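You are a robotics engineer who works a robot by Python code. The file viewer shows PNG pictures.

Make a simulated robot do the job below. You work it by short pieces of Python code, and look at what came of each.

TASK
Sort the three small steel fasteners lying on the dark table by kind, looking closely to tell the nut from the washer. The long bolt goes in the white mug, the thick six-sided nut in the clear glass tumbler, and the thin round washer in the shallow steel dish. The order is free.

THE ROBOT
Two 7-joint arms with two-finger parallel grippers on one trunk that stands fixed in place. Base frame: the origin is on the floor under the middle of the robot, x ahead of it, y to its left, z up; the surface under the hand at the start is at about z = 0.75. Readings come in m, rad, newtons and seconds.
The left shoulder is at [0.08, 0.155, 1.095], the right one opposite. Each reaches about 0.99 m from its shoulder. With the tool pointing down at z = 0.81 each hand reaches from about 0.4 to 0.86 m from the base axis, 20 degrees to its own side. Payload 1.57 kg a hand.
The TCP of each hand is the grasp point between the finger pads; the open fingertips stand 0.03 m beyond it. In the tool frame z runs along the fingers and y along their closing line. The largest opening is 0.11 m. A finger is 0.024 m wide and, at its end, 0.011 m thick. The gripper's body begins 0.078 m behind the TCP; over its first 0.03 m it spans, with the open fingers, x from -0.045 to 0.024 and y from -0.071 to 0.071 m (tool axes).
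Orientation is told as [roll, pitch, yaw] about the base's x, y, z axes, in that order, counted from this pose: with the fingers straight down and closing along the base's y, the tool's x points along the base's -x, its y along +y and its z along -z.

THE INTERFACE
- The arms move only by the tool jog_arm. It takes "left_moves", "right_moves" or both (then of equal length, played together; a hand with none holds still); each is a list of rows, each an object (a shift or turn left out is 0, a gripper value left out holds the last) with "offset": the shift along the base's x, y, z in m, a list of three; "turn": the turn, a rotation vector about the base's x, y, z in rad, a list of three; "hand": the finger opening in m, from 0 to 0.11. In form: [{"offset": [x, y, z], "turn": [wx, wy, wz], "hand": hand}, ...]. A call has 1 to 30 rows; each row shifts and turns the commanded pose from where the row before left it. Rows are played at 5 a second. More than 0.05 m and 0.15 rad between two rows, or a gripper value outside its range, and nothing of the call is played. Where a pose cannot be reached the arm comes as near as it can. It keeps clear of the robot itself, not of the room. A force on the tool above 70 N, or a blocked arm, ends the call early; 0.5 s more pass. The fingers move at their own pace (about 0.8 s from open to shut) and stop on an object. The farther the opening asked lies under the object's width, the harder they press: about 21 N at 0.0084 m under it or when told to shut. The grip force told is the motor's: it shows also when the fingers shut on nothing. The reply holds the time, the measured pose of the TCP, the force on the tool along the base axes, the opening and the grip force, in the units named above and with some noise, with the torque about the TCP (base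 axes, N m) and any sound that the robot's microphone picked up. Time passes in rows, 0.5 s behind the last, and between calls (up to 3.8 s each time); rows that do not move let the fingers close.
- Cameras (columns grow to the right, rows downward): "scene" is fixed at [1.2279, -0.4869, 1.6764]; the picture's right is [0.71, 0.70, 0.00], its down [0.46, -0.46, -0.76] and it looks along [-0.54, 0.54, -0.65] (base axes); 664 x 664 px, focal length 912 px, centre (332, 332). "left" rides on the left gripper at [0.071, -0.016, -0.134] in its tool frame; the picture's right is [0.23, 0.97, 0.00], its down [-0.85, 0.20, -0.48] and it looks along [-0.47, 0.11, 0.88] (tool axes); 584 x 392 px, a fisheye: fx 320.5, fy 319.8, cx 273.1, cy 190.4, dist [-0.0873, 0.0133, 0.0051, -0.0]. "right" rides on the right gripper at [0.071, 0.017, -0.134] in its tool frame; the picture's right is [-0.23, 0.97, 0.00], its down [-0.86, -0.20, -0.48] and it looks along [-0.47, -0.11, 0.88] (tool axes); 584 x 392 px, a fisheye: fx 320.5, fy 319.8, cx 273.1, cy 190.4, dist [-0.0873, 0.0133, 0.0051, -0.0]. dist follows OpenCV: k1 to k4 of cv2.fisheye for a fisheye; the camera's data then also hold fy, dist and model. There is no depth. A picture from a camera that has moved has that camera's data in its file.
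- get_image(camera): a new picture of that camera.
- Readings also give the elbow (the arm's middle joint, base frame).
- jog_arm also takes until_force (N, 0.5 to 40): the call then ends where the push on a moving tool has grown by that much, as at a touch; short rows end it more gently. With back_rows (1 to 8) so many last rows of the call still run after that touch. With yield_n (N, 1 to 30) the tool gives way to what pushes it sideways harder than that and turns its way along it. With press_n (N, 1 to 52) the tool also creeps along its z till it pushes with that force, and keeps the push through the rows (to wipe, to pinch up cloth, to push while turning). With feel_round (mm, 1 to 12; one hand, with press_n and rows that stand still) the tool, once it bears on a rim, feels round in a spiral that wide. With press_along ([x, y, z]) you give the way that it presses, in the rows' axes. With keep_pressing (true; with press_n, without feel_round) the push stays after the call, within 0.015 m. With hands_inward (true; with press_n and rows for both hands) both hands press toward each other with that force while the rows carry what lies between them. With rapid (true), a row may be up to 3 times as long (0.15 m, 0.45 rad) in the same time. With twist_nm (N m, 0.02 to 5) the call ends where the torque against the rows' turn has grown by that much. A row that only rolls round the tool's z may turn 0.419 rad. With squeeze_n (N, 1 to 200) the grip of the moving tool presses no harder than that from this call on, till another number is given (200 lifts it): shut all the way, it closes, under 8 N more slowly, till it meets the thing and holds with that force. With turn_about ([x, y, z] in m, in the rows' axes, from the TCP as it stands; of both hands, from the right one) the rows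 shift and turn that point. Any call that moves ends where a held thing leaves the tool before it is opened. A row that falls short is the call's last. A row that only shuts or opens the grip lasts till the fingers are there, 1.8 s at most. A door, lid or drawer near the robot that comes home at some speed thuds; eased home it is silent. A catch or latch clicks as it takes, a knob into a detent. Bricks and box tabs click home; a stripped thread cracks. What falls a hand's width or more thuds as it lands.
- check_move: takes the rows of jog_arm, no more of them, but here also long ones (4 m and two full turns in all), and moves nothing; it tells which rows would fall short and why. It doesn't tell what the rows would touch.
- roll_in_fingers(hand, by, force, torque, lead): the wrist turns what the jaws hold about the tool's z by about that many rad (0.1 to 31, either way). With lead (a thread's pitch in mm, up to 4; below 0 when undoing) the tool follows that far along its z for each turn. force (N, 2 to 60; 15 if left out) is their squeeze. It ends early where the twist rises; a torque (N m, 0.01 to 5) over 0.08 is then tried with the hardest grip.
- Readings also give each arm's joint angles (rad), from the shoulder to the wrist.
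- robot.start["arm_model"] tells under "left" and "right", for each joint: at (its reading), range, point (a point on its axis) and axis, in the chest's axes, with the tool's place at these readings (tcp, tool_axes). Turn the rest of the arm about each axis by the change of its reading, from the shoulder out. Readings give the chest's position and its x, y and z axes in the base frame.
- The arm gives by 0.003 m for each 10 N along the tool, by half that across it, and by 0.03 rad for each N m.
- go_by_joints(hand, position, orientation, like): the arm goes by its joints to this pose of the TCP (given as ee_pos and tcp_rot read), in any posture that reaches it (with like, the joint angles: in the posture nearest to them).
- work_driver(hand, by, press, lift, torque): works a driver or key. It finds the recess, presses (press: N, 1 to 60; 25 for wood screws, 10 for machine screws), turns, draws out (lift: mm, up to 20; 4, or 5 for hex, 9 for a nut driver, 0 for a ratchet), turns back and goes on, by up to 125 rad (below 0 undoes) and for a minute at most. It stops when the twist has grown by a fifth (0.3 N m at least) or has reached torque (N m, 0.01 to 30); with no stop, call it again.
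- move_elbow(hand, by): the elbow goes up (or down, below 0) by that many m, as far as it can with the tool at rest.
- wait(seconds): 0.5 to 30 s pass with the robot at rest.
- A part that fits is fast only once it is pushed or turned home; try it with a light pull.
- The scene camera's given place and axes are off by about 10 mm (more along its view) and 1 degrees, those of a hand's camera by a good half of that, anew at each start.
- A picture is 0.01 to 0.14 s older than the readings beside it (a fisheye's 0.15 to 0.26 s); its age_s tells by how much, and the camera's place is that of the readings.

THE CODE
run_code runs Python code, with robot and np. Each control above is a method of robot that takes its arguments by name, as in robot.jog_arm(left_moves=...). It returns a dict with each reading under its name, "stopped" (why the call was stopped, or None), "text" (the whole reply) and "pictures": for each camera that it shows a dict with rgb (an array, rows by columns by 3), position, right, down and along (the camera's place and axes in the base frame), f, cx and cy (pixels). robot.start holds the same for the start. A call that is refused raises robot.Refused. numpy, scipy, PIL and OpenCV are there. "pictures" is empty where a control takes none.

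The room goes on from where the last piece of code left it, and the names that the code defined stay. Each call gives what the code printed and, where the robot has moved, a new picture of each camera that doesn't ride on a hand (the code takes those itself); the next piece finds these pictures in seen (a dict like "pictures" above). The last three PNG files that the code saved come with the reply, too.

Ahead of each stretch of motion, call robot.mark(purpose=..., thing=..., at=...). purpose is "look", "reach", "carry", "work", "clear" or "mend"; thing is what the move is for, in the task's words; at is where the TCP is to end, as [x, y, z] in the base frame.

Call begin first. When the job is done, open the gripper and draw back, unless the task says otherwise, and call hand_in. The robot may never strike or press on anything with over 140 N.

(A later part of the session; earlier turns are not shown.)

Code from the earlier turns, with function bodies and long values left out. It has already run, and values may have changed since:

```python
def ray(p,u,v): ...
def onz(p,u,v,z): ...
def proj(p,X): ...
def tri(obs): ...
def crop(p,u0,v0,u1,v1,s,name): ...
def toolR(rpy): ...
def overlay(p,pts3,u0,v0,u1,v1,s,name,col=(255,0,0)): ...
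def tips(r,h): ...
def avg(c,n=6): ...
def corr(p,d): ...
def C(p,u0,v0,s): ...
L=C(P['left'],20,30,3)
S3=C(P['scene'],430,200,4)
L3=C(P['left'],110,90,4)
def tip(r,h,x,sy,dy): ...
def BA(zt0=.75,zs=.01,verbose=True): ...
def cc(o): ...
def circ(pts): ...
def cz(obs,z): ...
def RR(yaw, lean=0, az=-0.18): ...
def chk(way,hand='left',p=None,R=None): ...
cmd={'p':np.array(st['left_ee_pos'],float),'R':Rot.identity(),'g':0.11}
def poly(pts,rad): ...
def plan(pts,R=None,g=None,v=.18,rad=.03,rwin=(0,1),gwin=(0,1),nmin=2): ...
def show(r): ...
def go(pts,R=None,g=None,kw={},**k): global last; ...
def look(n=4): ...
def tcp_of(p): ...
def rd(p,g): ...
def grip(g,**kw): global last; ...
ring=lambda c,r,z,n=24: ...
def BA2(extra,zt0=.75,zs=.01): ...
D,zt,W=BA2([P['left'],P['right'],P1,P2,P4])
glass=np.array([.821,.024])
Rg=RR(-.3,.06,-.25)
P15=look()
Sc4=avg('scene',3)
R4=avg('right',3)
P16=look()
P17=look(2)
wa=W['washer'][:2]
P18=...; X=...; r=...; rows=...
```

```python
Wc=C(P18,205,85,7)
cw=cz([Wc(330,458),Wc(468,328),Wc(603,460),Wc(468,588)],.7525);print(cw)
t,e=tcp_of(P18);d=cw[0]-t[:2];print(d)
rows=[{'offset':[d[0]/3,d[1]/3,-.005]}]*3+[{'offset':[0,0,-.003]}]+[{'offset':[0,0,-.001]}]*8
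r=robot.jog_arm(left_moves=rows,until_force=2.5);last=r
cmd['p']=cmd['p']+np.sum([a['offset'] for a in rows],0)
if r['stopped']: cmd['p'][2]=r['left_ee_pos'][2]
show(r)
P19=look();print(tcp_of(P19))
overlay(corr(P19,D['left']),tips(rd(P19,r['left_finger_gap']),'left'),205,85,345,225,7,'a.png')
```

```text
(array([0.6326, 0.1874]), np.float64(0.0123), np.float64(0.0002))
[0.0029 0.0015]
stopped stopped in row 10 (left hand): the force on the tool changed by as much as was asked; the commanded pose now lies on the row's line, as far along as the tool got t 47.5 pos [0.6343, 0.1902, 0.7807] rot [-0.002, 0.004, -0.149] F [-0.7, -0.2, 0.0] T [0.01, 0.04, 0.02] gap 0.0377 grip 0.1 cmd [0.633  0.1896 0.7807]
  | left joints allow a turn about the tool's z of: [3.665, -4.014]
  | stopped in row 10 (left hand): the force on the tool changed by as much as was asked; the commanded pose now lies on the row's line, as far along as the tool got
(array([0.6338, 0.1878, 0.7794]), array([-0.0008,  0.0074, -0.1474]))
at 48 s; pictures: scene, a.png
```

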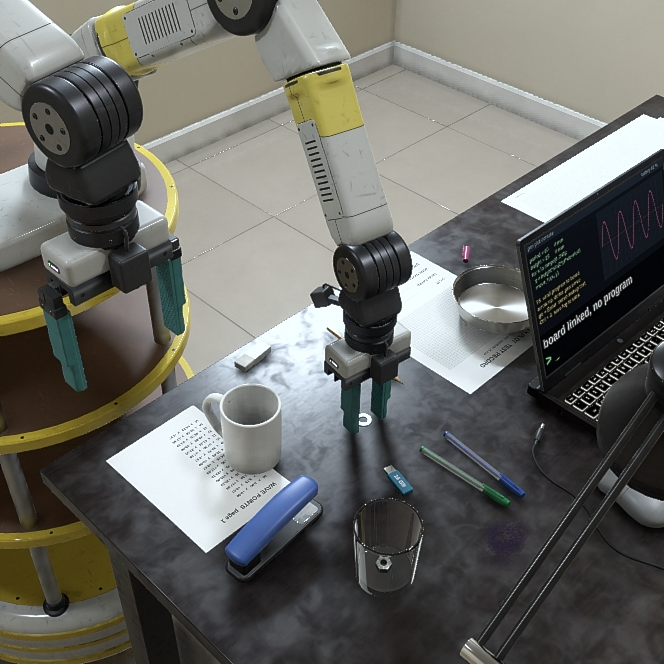

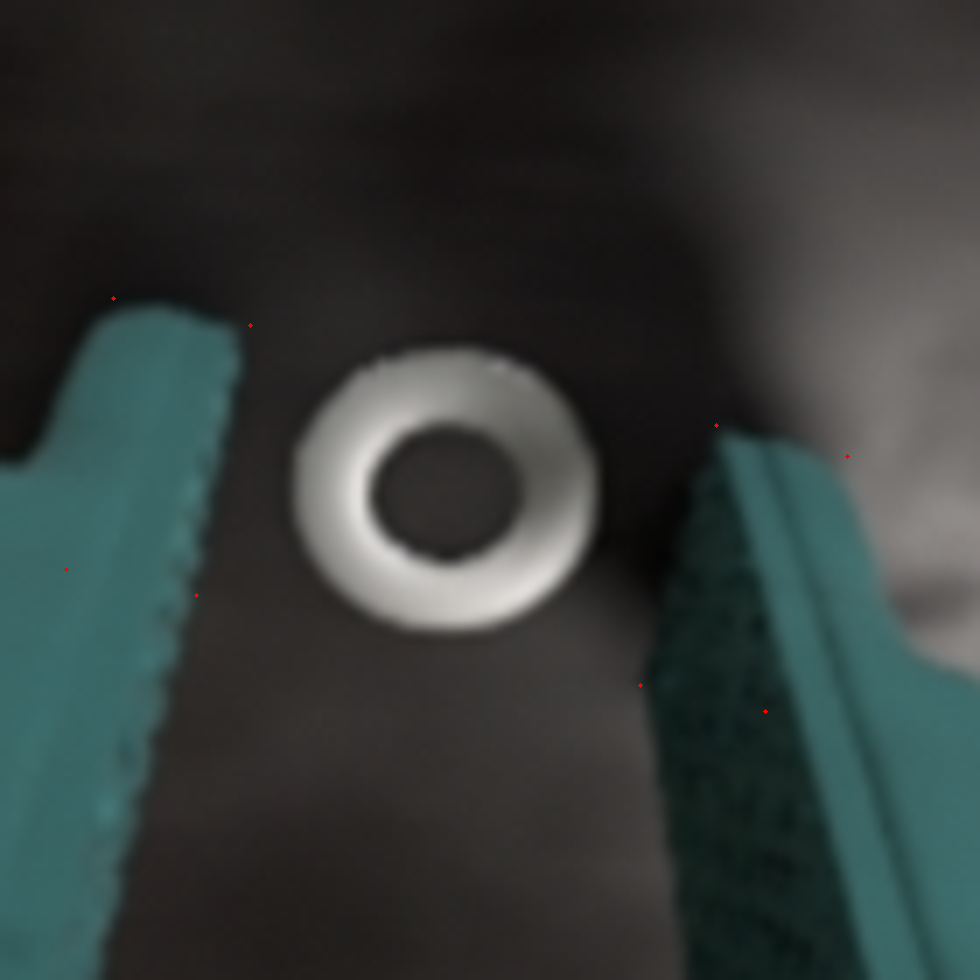

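```python
r=robot.jog_arm(left_moves=[{'offset':[0,0,-.0005]},{'hand':0.0},{},{}],squeeze_n=12);cmd['g']=0;cmd['p'][2]-=.0005;show(r)
print([l for l in r['text'].split('\n') if 'mean' in l])
P20=look();print(tcp_of(P20));crop(P20,205,85,345,225,7,'a.png')
print('dish',W['dish'])
for z in(.785,.79,.795): print('dish rim',z,cz([S3(89,360),S3(220,261),S3(355,283),S3(270,492),S3(170,462),S3(390,480)],z),cz([L3(728,470),L3(790,352),L3(900,310),L3(995,330),L(930,640),L3(1025,545)],z))
crop(P18,0,0,584,392,2,'b.png')
crop(avg('scene',3),300,180,600,450,3,'c.png')
```

```text
stopped None t 49.4 pos [0.6349, 0.1901, 0.7799] rot [-0.003, 0.008, -0.148] F [0.4, 0.7, 1.0] T [-0.01, -0.01, -0.01] gap 0.023 grip 12.3 cmd [0.633  0.1896 0.7802]
  | left joints allow a turn about the tool's z of: [3.665, -4.014]
['left_mean force: [0.1, -0.19, -0.08]', 'right_mean force: [-0.28, 0.1, 0.2]']
(array([0.6345, 0.189 , 0.7804]), array([-0.0008,  0.0149, -0.1473]))
dish [0.6166 0.5156 0.7619]
dish rim 0.785 (array([0.6118, 0.5198]), np.float64(0.0744), np.float64(0.001)) (array([0.6197, 0.5187]), np.float64(0.0757), np.float64(0.001))
dish rim 0.79 (array([0.6153, 0.5141]), np.float64(0.074), np.float64(0.001)) (array([0.6169, 0.5169]), np.float64(0.0749), np.float64(0.001))
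dish rim 0.795 (array([0.6187, 0.5085]), np.float64(0.0735), np.float64(0.001)) (array([0.6142, 0.515 ]), np.float64(0.0741), np.float64(0.001))
at 49 s; pictures: scene, a.png, b.png, c.png
```

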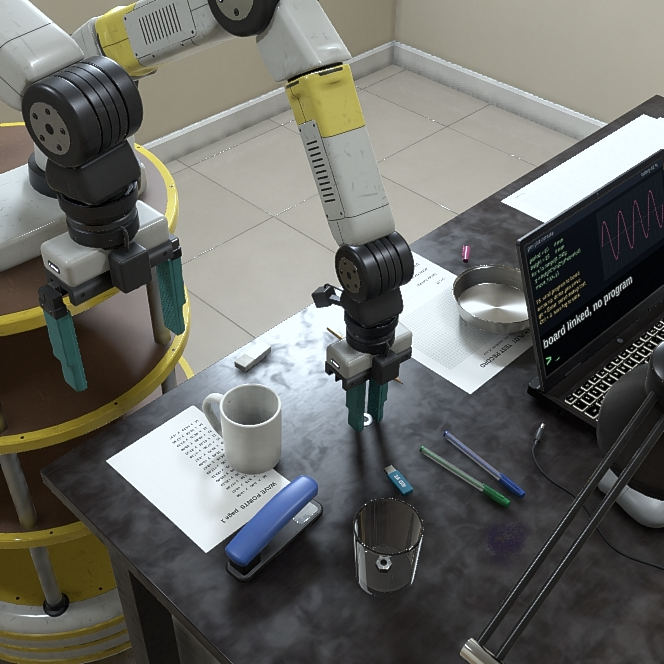

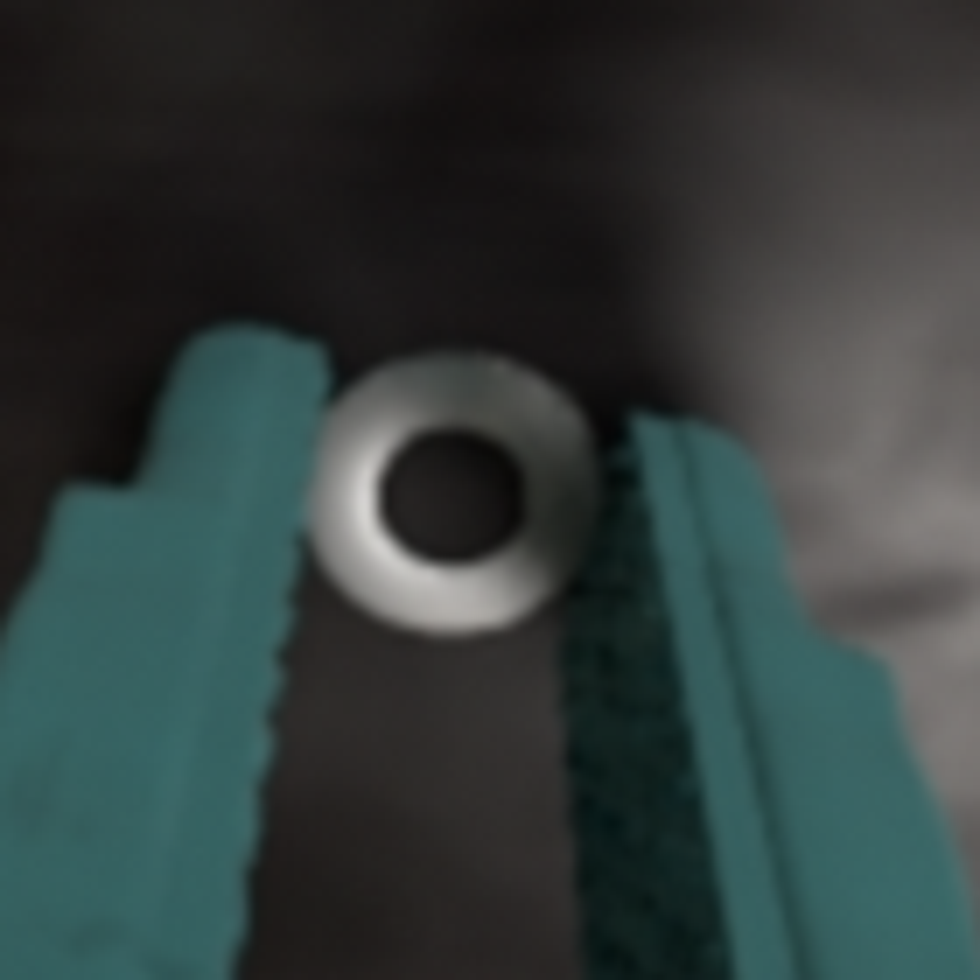

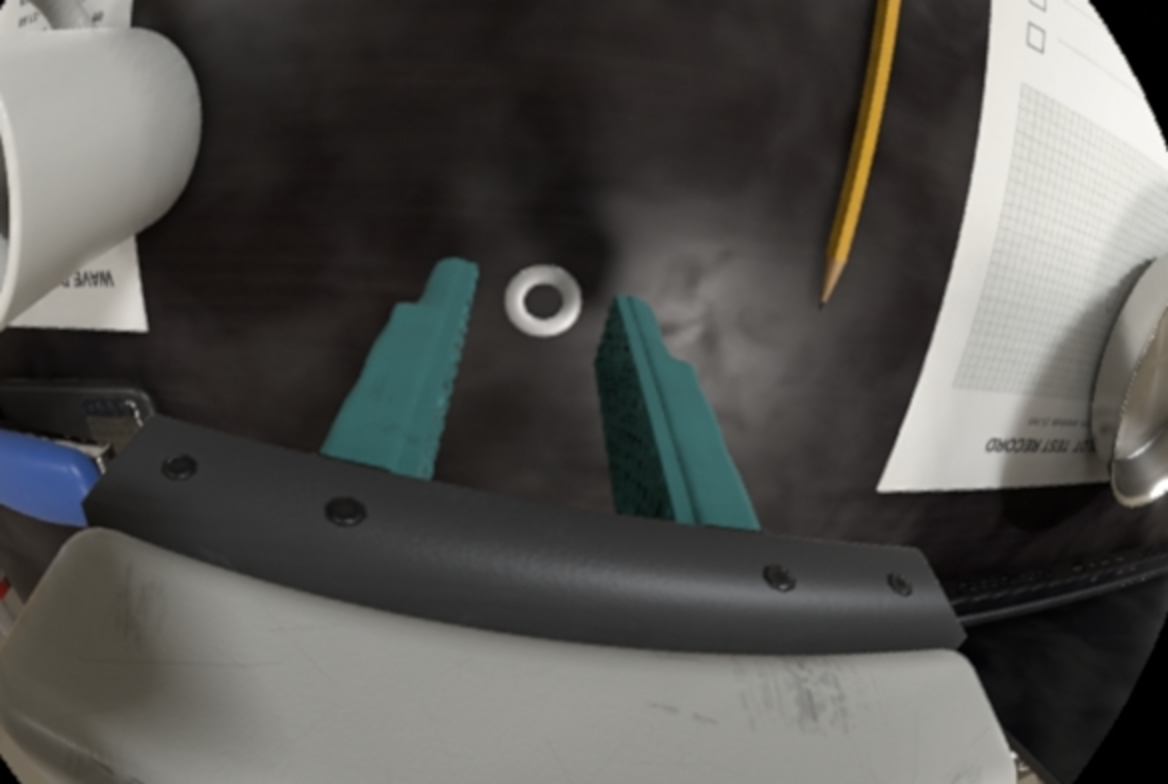

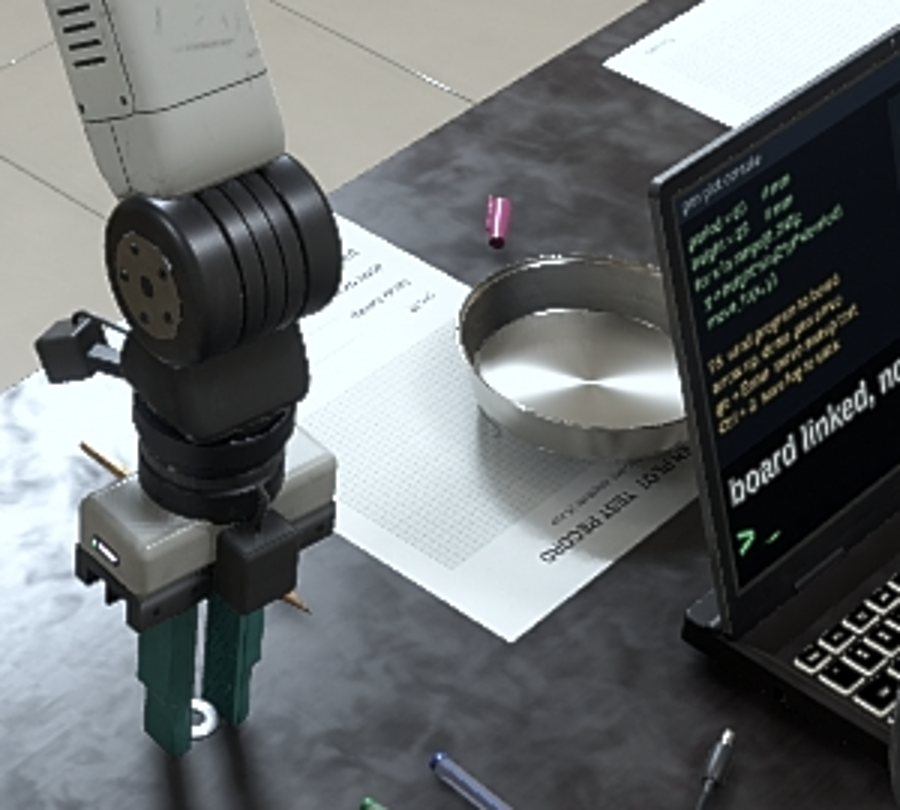

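```python
for a in[(348,160),(480,78),(615,0)]: print('lid top',onz(*cc(S3(*a)),.993))
robot.mark(purpose='carry',thing='thin round washer',at=[.598,.505,.792])
r=go([cmd['p']+[0,.002,.018]],v=.04)
P21=look();print(tcp_of(P21));crop(P21,205,85,345,225,7,'a.png')
crop(avg('scene',3),335,380,395,440,14,'b.png')
crop(avg('right',3),440,55,500,115,14,'c.png')
```

```text
lid top [0.7033 0.395  0.993 ]
lid top [0.7058 0.4666 0.993 ]
lid top [0.7105 0.5413 0.993 ]
4 rows
stopped None t 50.7 pos [0.6347, 0.1911, 0.7986] rot [-0.003, 0.008, -0.148] F [0.6, 0.0, 0.2] T [0.02, -0.01, -0.01] gap 0.023 grip 12.9 cmd [0.633  0.1916 0.7982]
  | left joints allow a turn about the tool's z of: [3.665, -4.014]
(array([0.6349, 0.1911, 0.798 ]), array([-0.0021,  0.014 , -0.1483]))
at 51 s; pictures: scene, a.png, b.png, c.png
```

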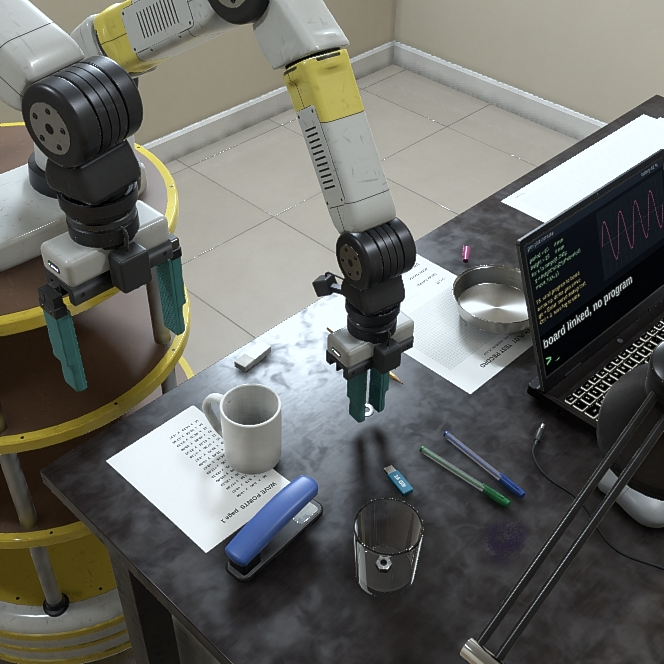

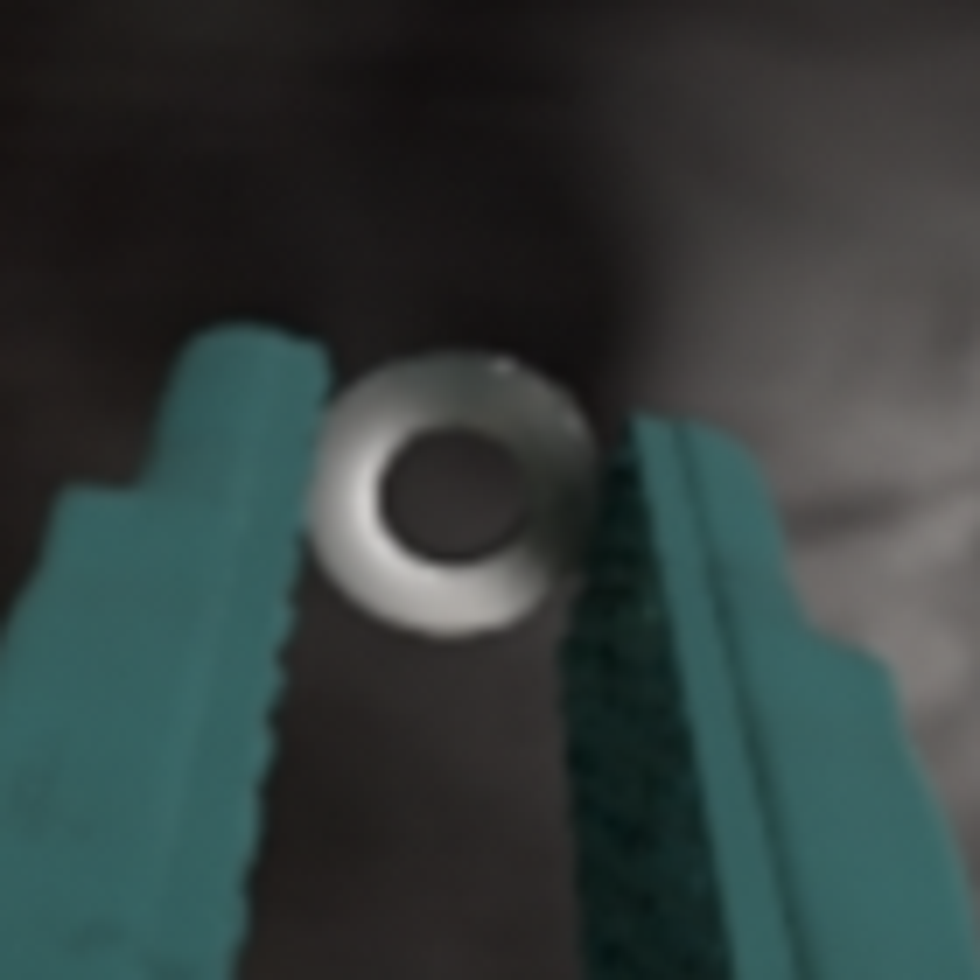

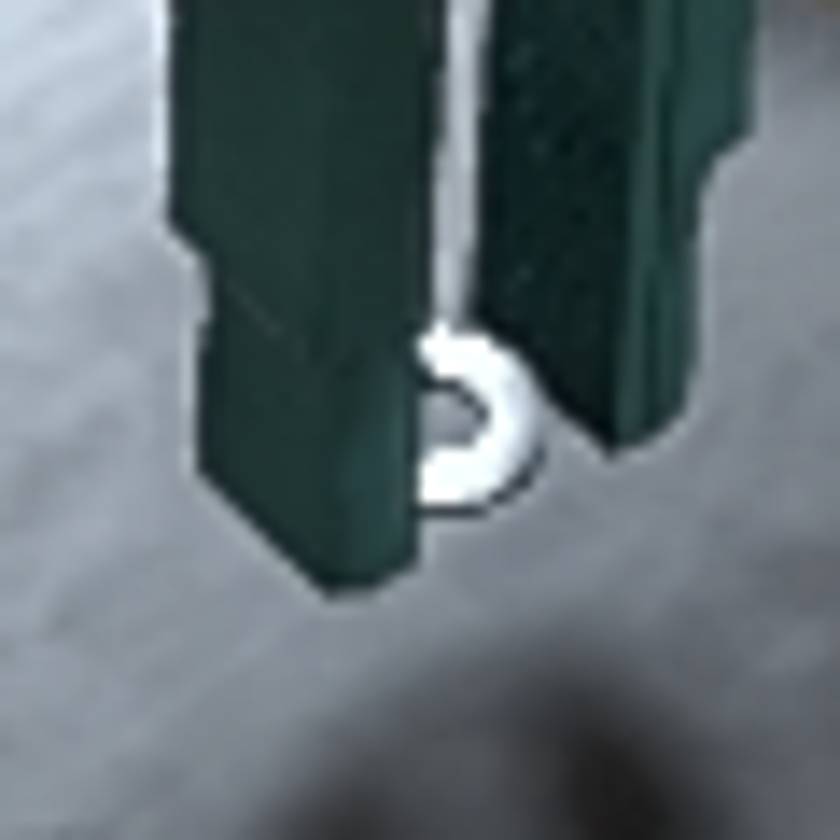

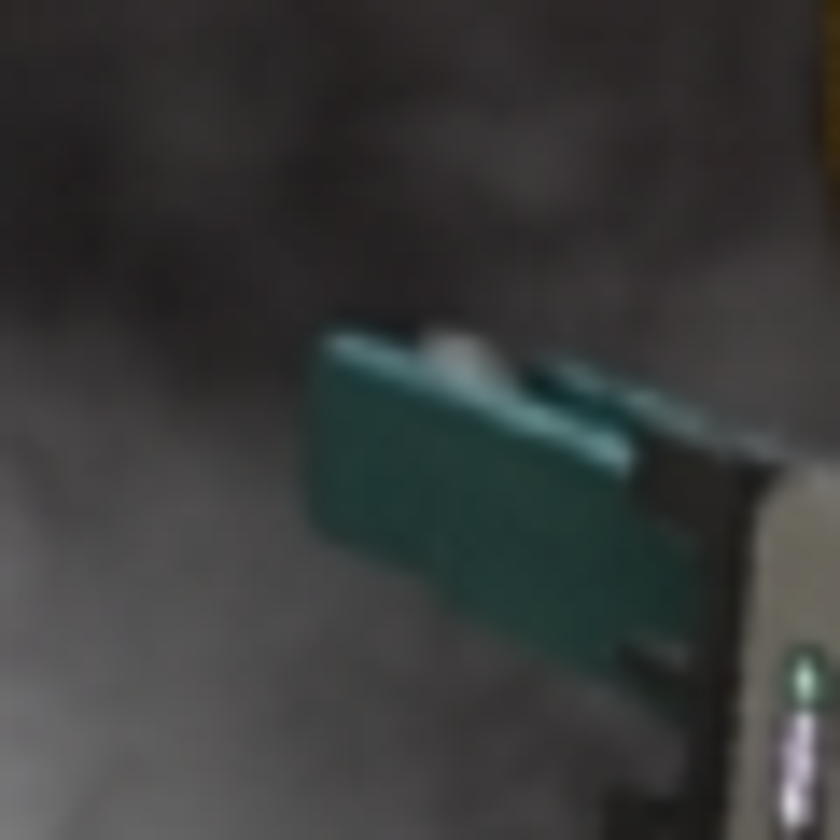

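```python
rows,X,Rd=plan([[.600,.37,.84],[.597,.508,.84],[.597,.508,.802]],RR(0),rad=[.06,.022],v=.12,rwin=(0,.7))
print(len(rows),robot.check_move(left_moves=rows)['text'])
r=robot.jog_arm(left_moves=rows);cmd.update(p=X[-1].copy(),R=Rd)
if r['stopped']: cmd['p']=np.array(r['left_ee_pos'])
show(r)
P22=look();print(tcp_of(P22));crop(P22,0,0,584,392,2,'a.png')
```

```text
17 every row is in reach
stopped None t 54.9 pos [0.5978, 0.5074, 0.8005] rot [0.001, 0.007, -0.004] F [0.5, -0.4, 0.4] T [-0.01, 0.01, -0.03] gap 0.023 grip 12.7 cmd [0.597 0.508 0.802]
  | left joints allow a turn about the tool's z of: [2.967, -4.189]
(array([0.5991, 0.5066, 0.8025]), array([-0.0005,  0.0111, -0.0036]))
at 55 s; pictures: scene, a.png
```

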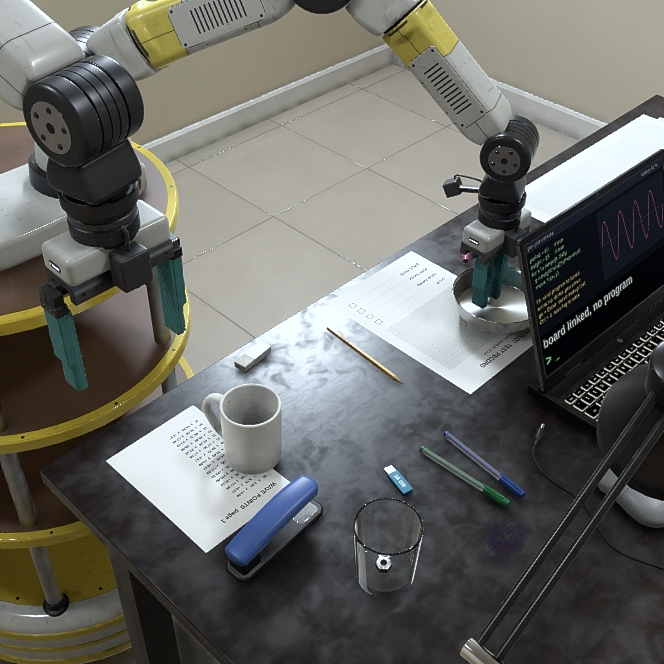

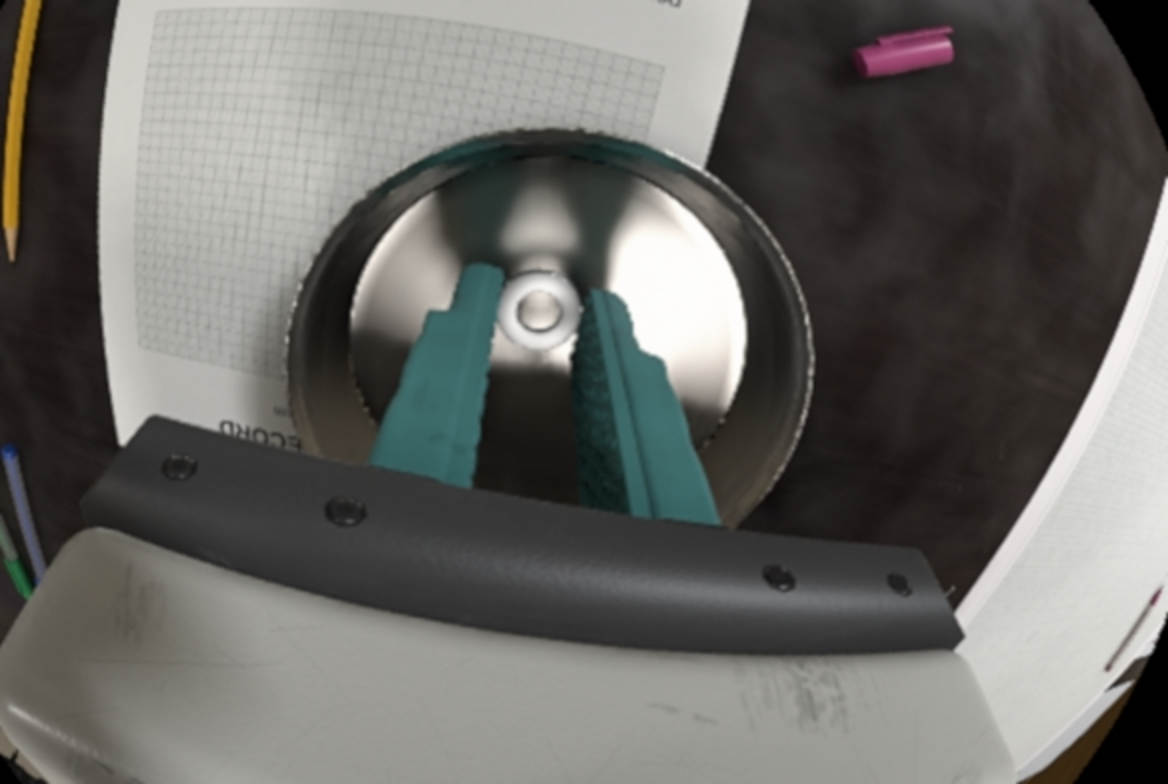

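```python
rows=[{'offset':[0,0,-.004]}]*2+[{'offset':[0,0,-.002]}]*4
r=robot.jog_arm(left_moves=rows,until_force=2.5)
cmd['p'][2]=r['left_ee_pos'][2] if r['stopped'] else cmd['p'][2]-.016
show(r)
robot.mark(purpose='clear',thing='thin round washer',at=[.52,.47,.96])
r=grip(.036)
r=go([[.597,.508,.87],[.52,.47,.96]],g=.09,v=.18,rad=.04,gwin=(.35,.9))
P23=look();crop(P23,0,0,584,392,2,'a.png')
ScF=avg('scene',4);ScF['cam']='scene';crop(ScF,435,245,545,345,8,'b.png')
RF=avg('right',4);crop(RF,340,0,584,200,4,'c.png')
```

```text
stopped stopped in row 5 (left hand): the force on the tool changed by as much as was asked; the commanded pose now lies on the row's line, as far along as the tool got t 56.3 pos [0.599, 0.5091, 0.7944] rot [0.001, 0.007, -0.004] F [-0.9, -0.1, 1.5] T [-0.01, 0.01, 0.02] gap 0.023 grip 12.1 cmd [0.597  0.508  0.7944]
  | left joints allow a turn about the tool's z of: [2.967, -4.189]
  | stopped in row 5 (left hand): the force on the tool changed by as much as was asked; the commanded pose now lies on the row's line, as far along as the tool got
stopped None t 57.1 pos [0.5978, 0.5077, 0.7949] rot [0.001, 0.009, -0.004] F [0.9, 0.4, 0.3] T [0.02, -0.03, -0.02] gap 0.0357 grip 0.1 cmd [0.597  0.508  0.7944]
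  | left joints allow a turn about the tool's z of: [2.967, -4.189]
8 rows
stopped None t 59.2 pos [0.5198, 0.4709, 0.9575] rot [-0.001, 0.008, 0.004] F [0.8, 0.4, 0.4] T [0.02, 0.03, 0.01] gap 0.09 grip 0.1 cmd [0.52 0.47 0.96]
  | left joints allow a turn about the tool's z of: [3.142, -4.363]
at 59 s; pictures: scene, a.png, b.png, c.png
```

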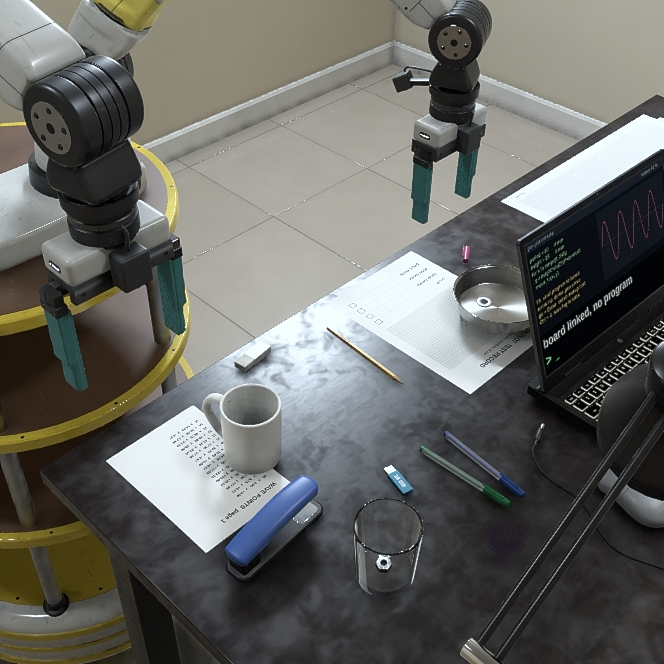

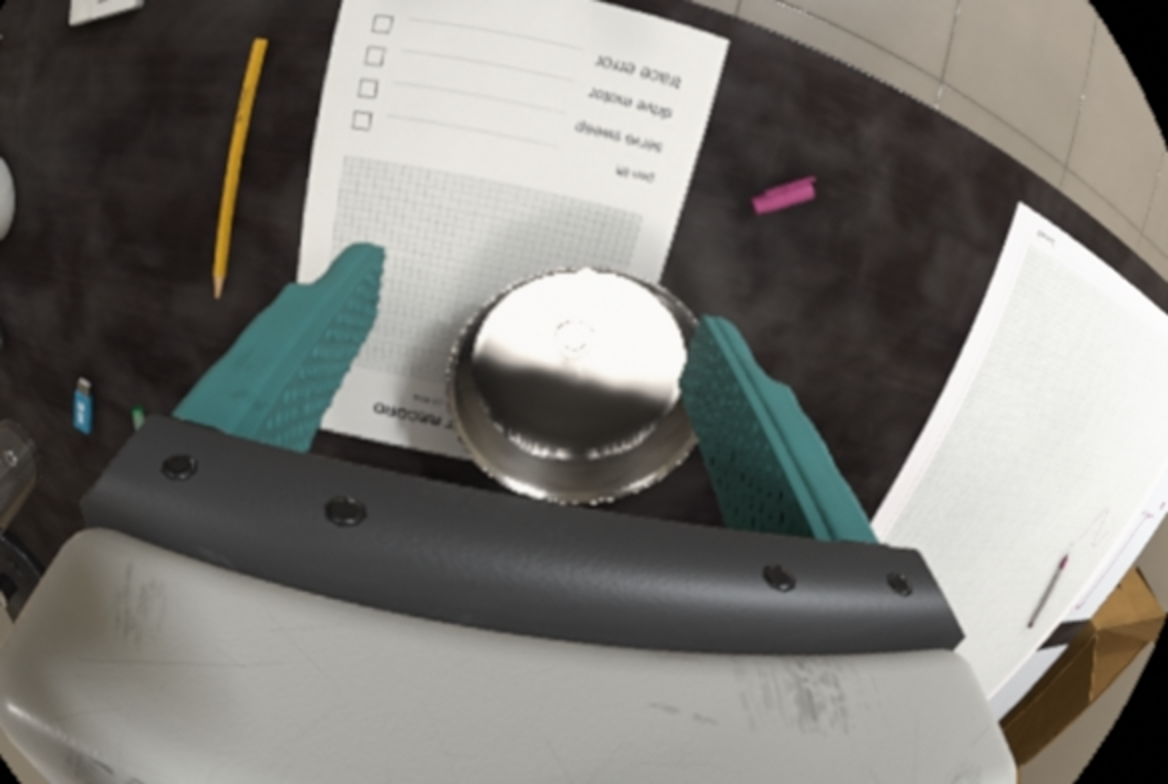

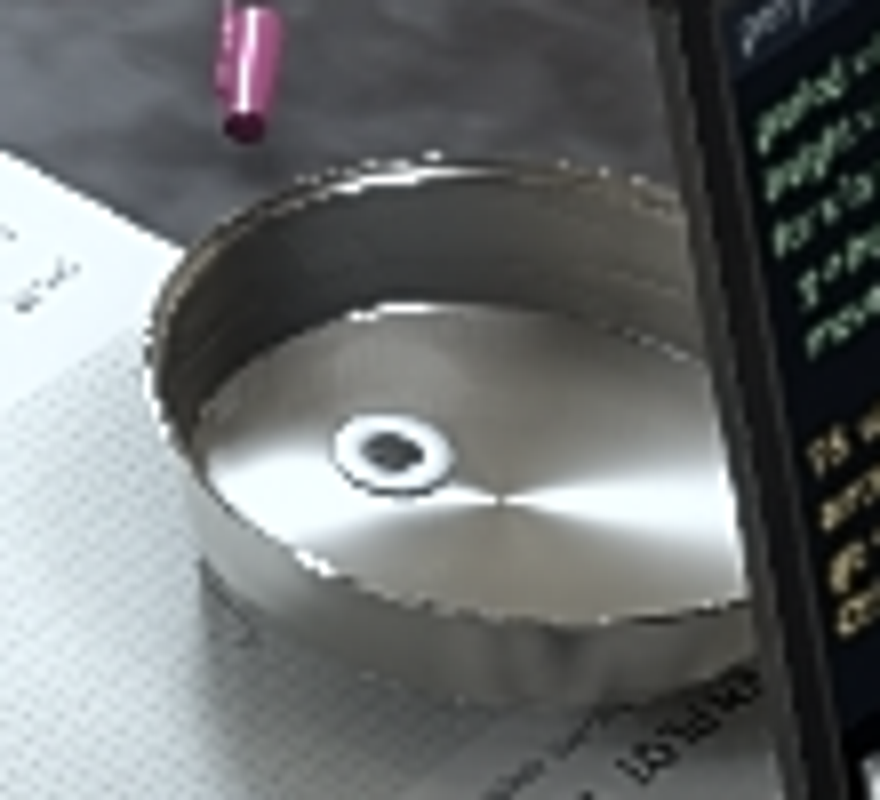

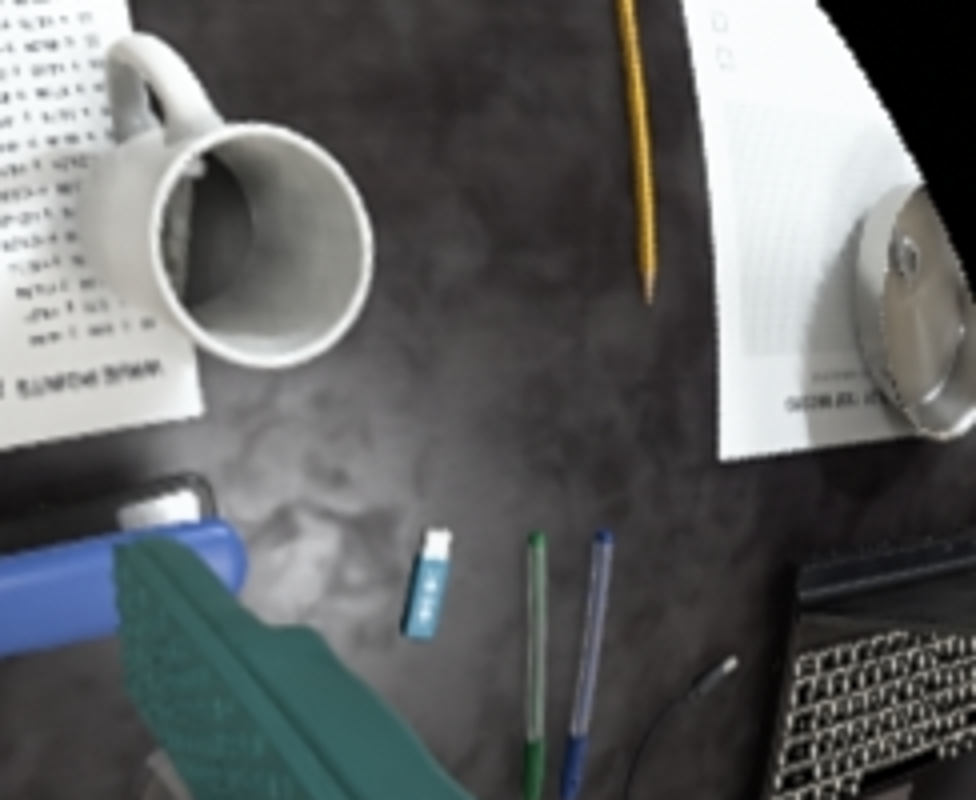

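Request:
hand_in()

```text
Handed in.
```

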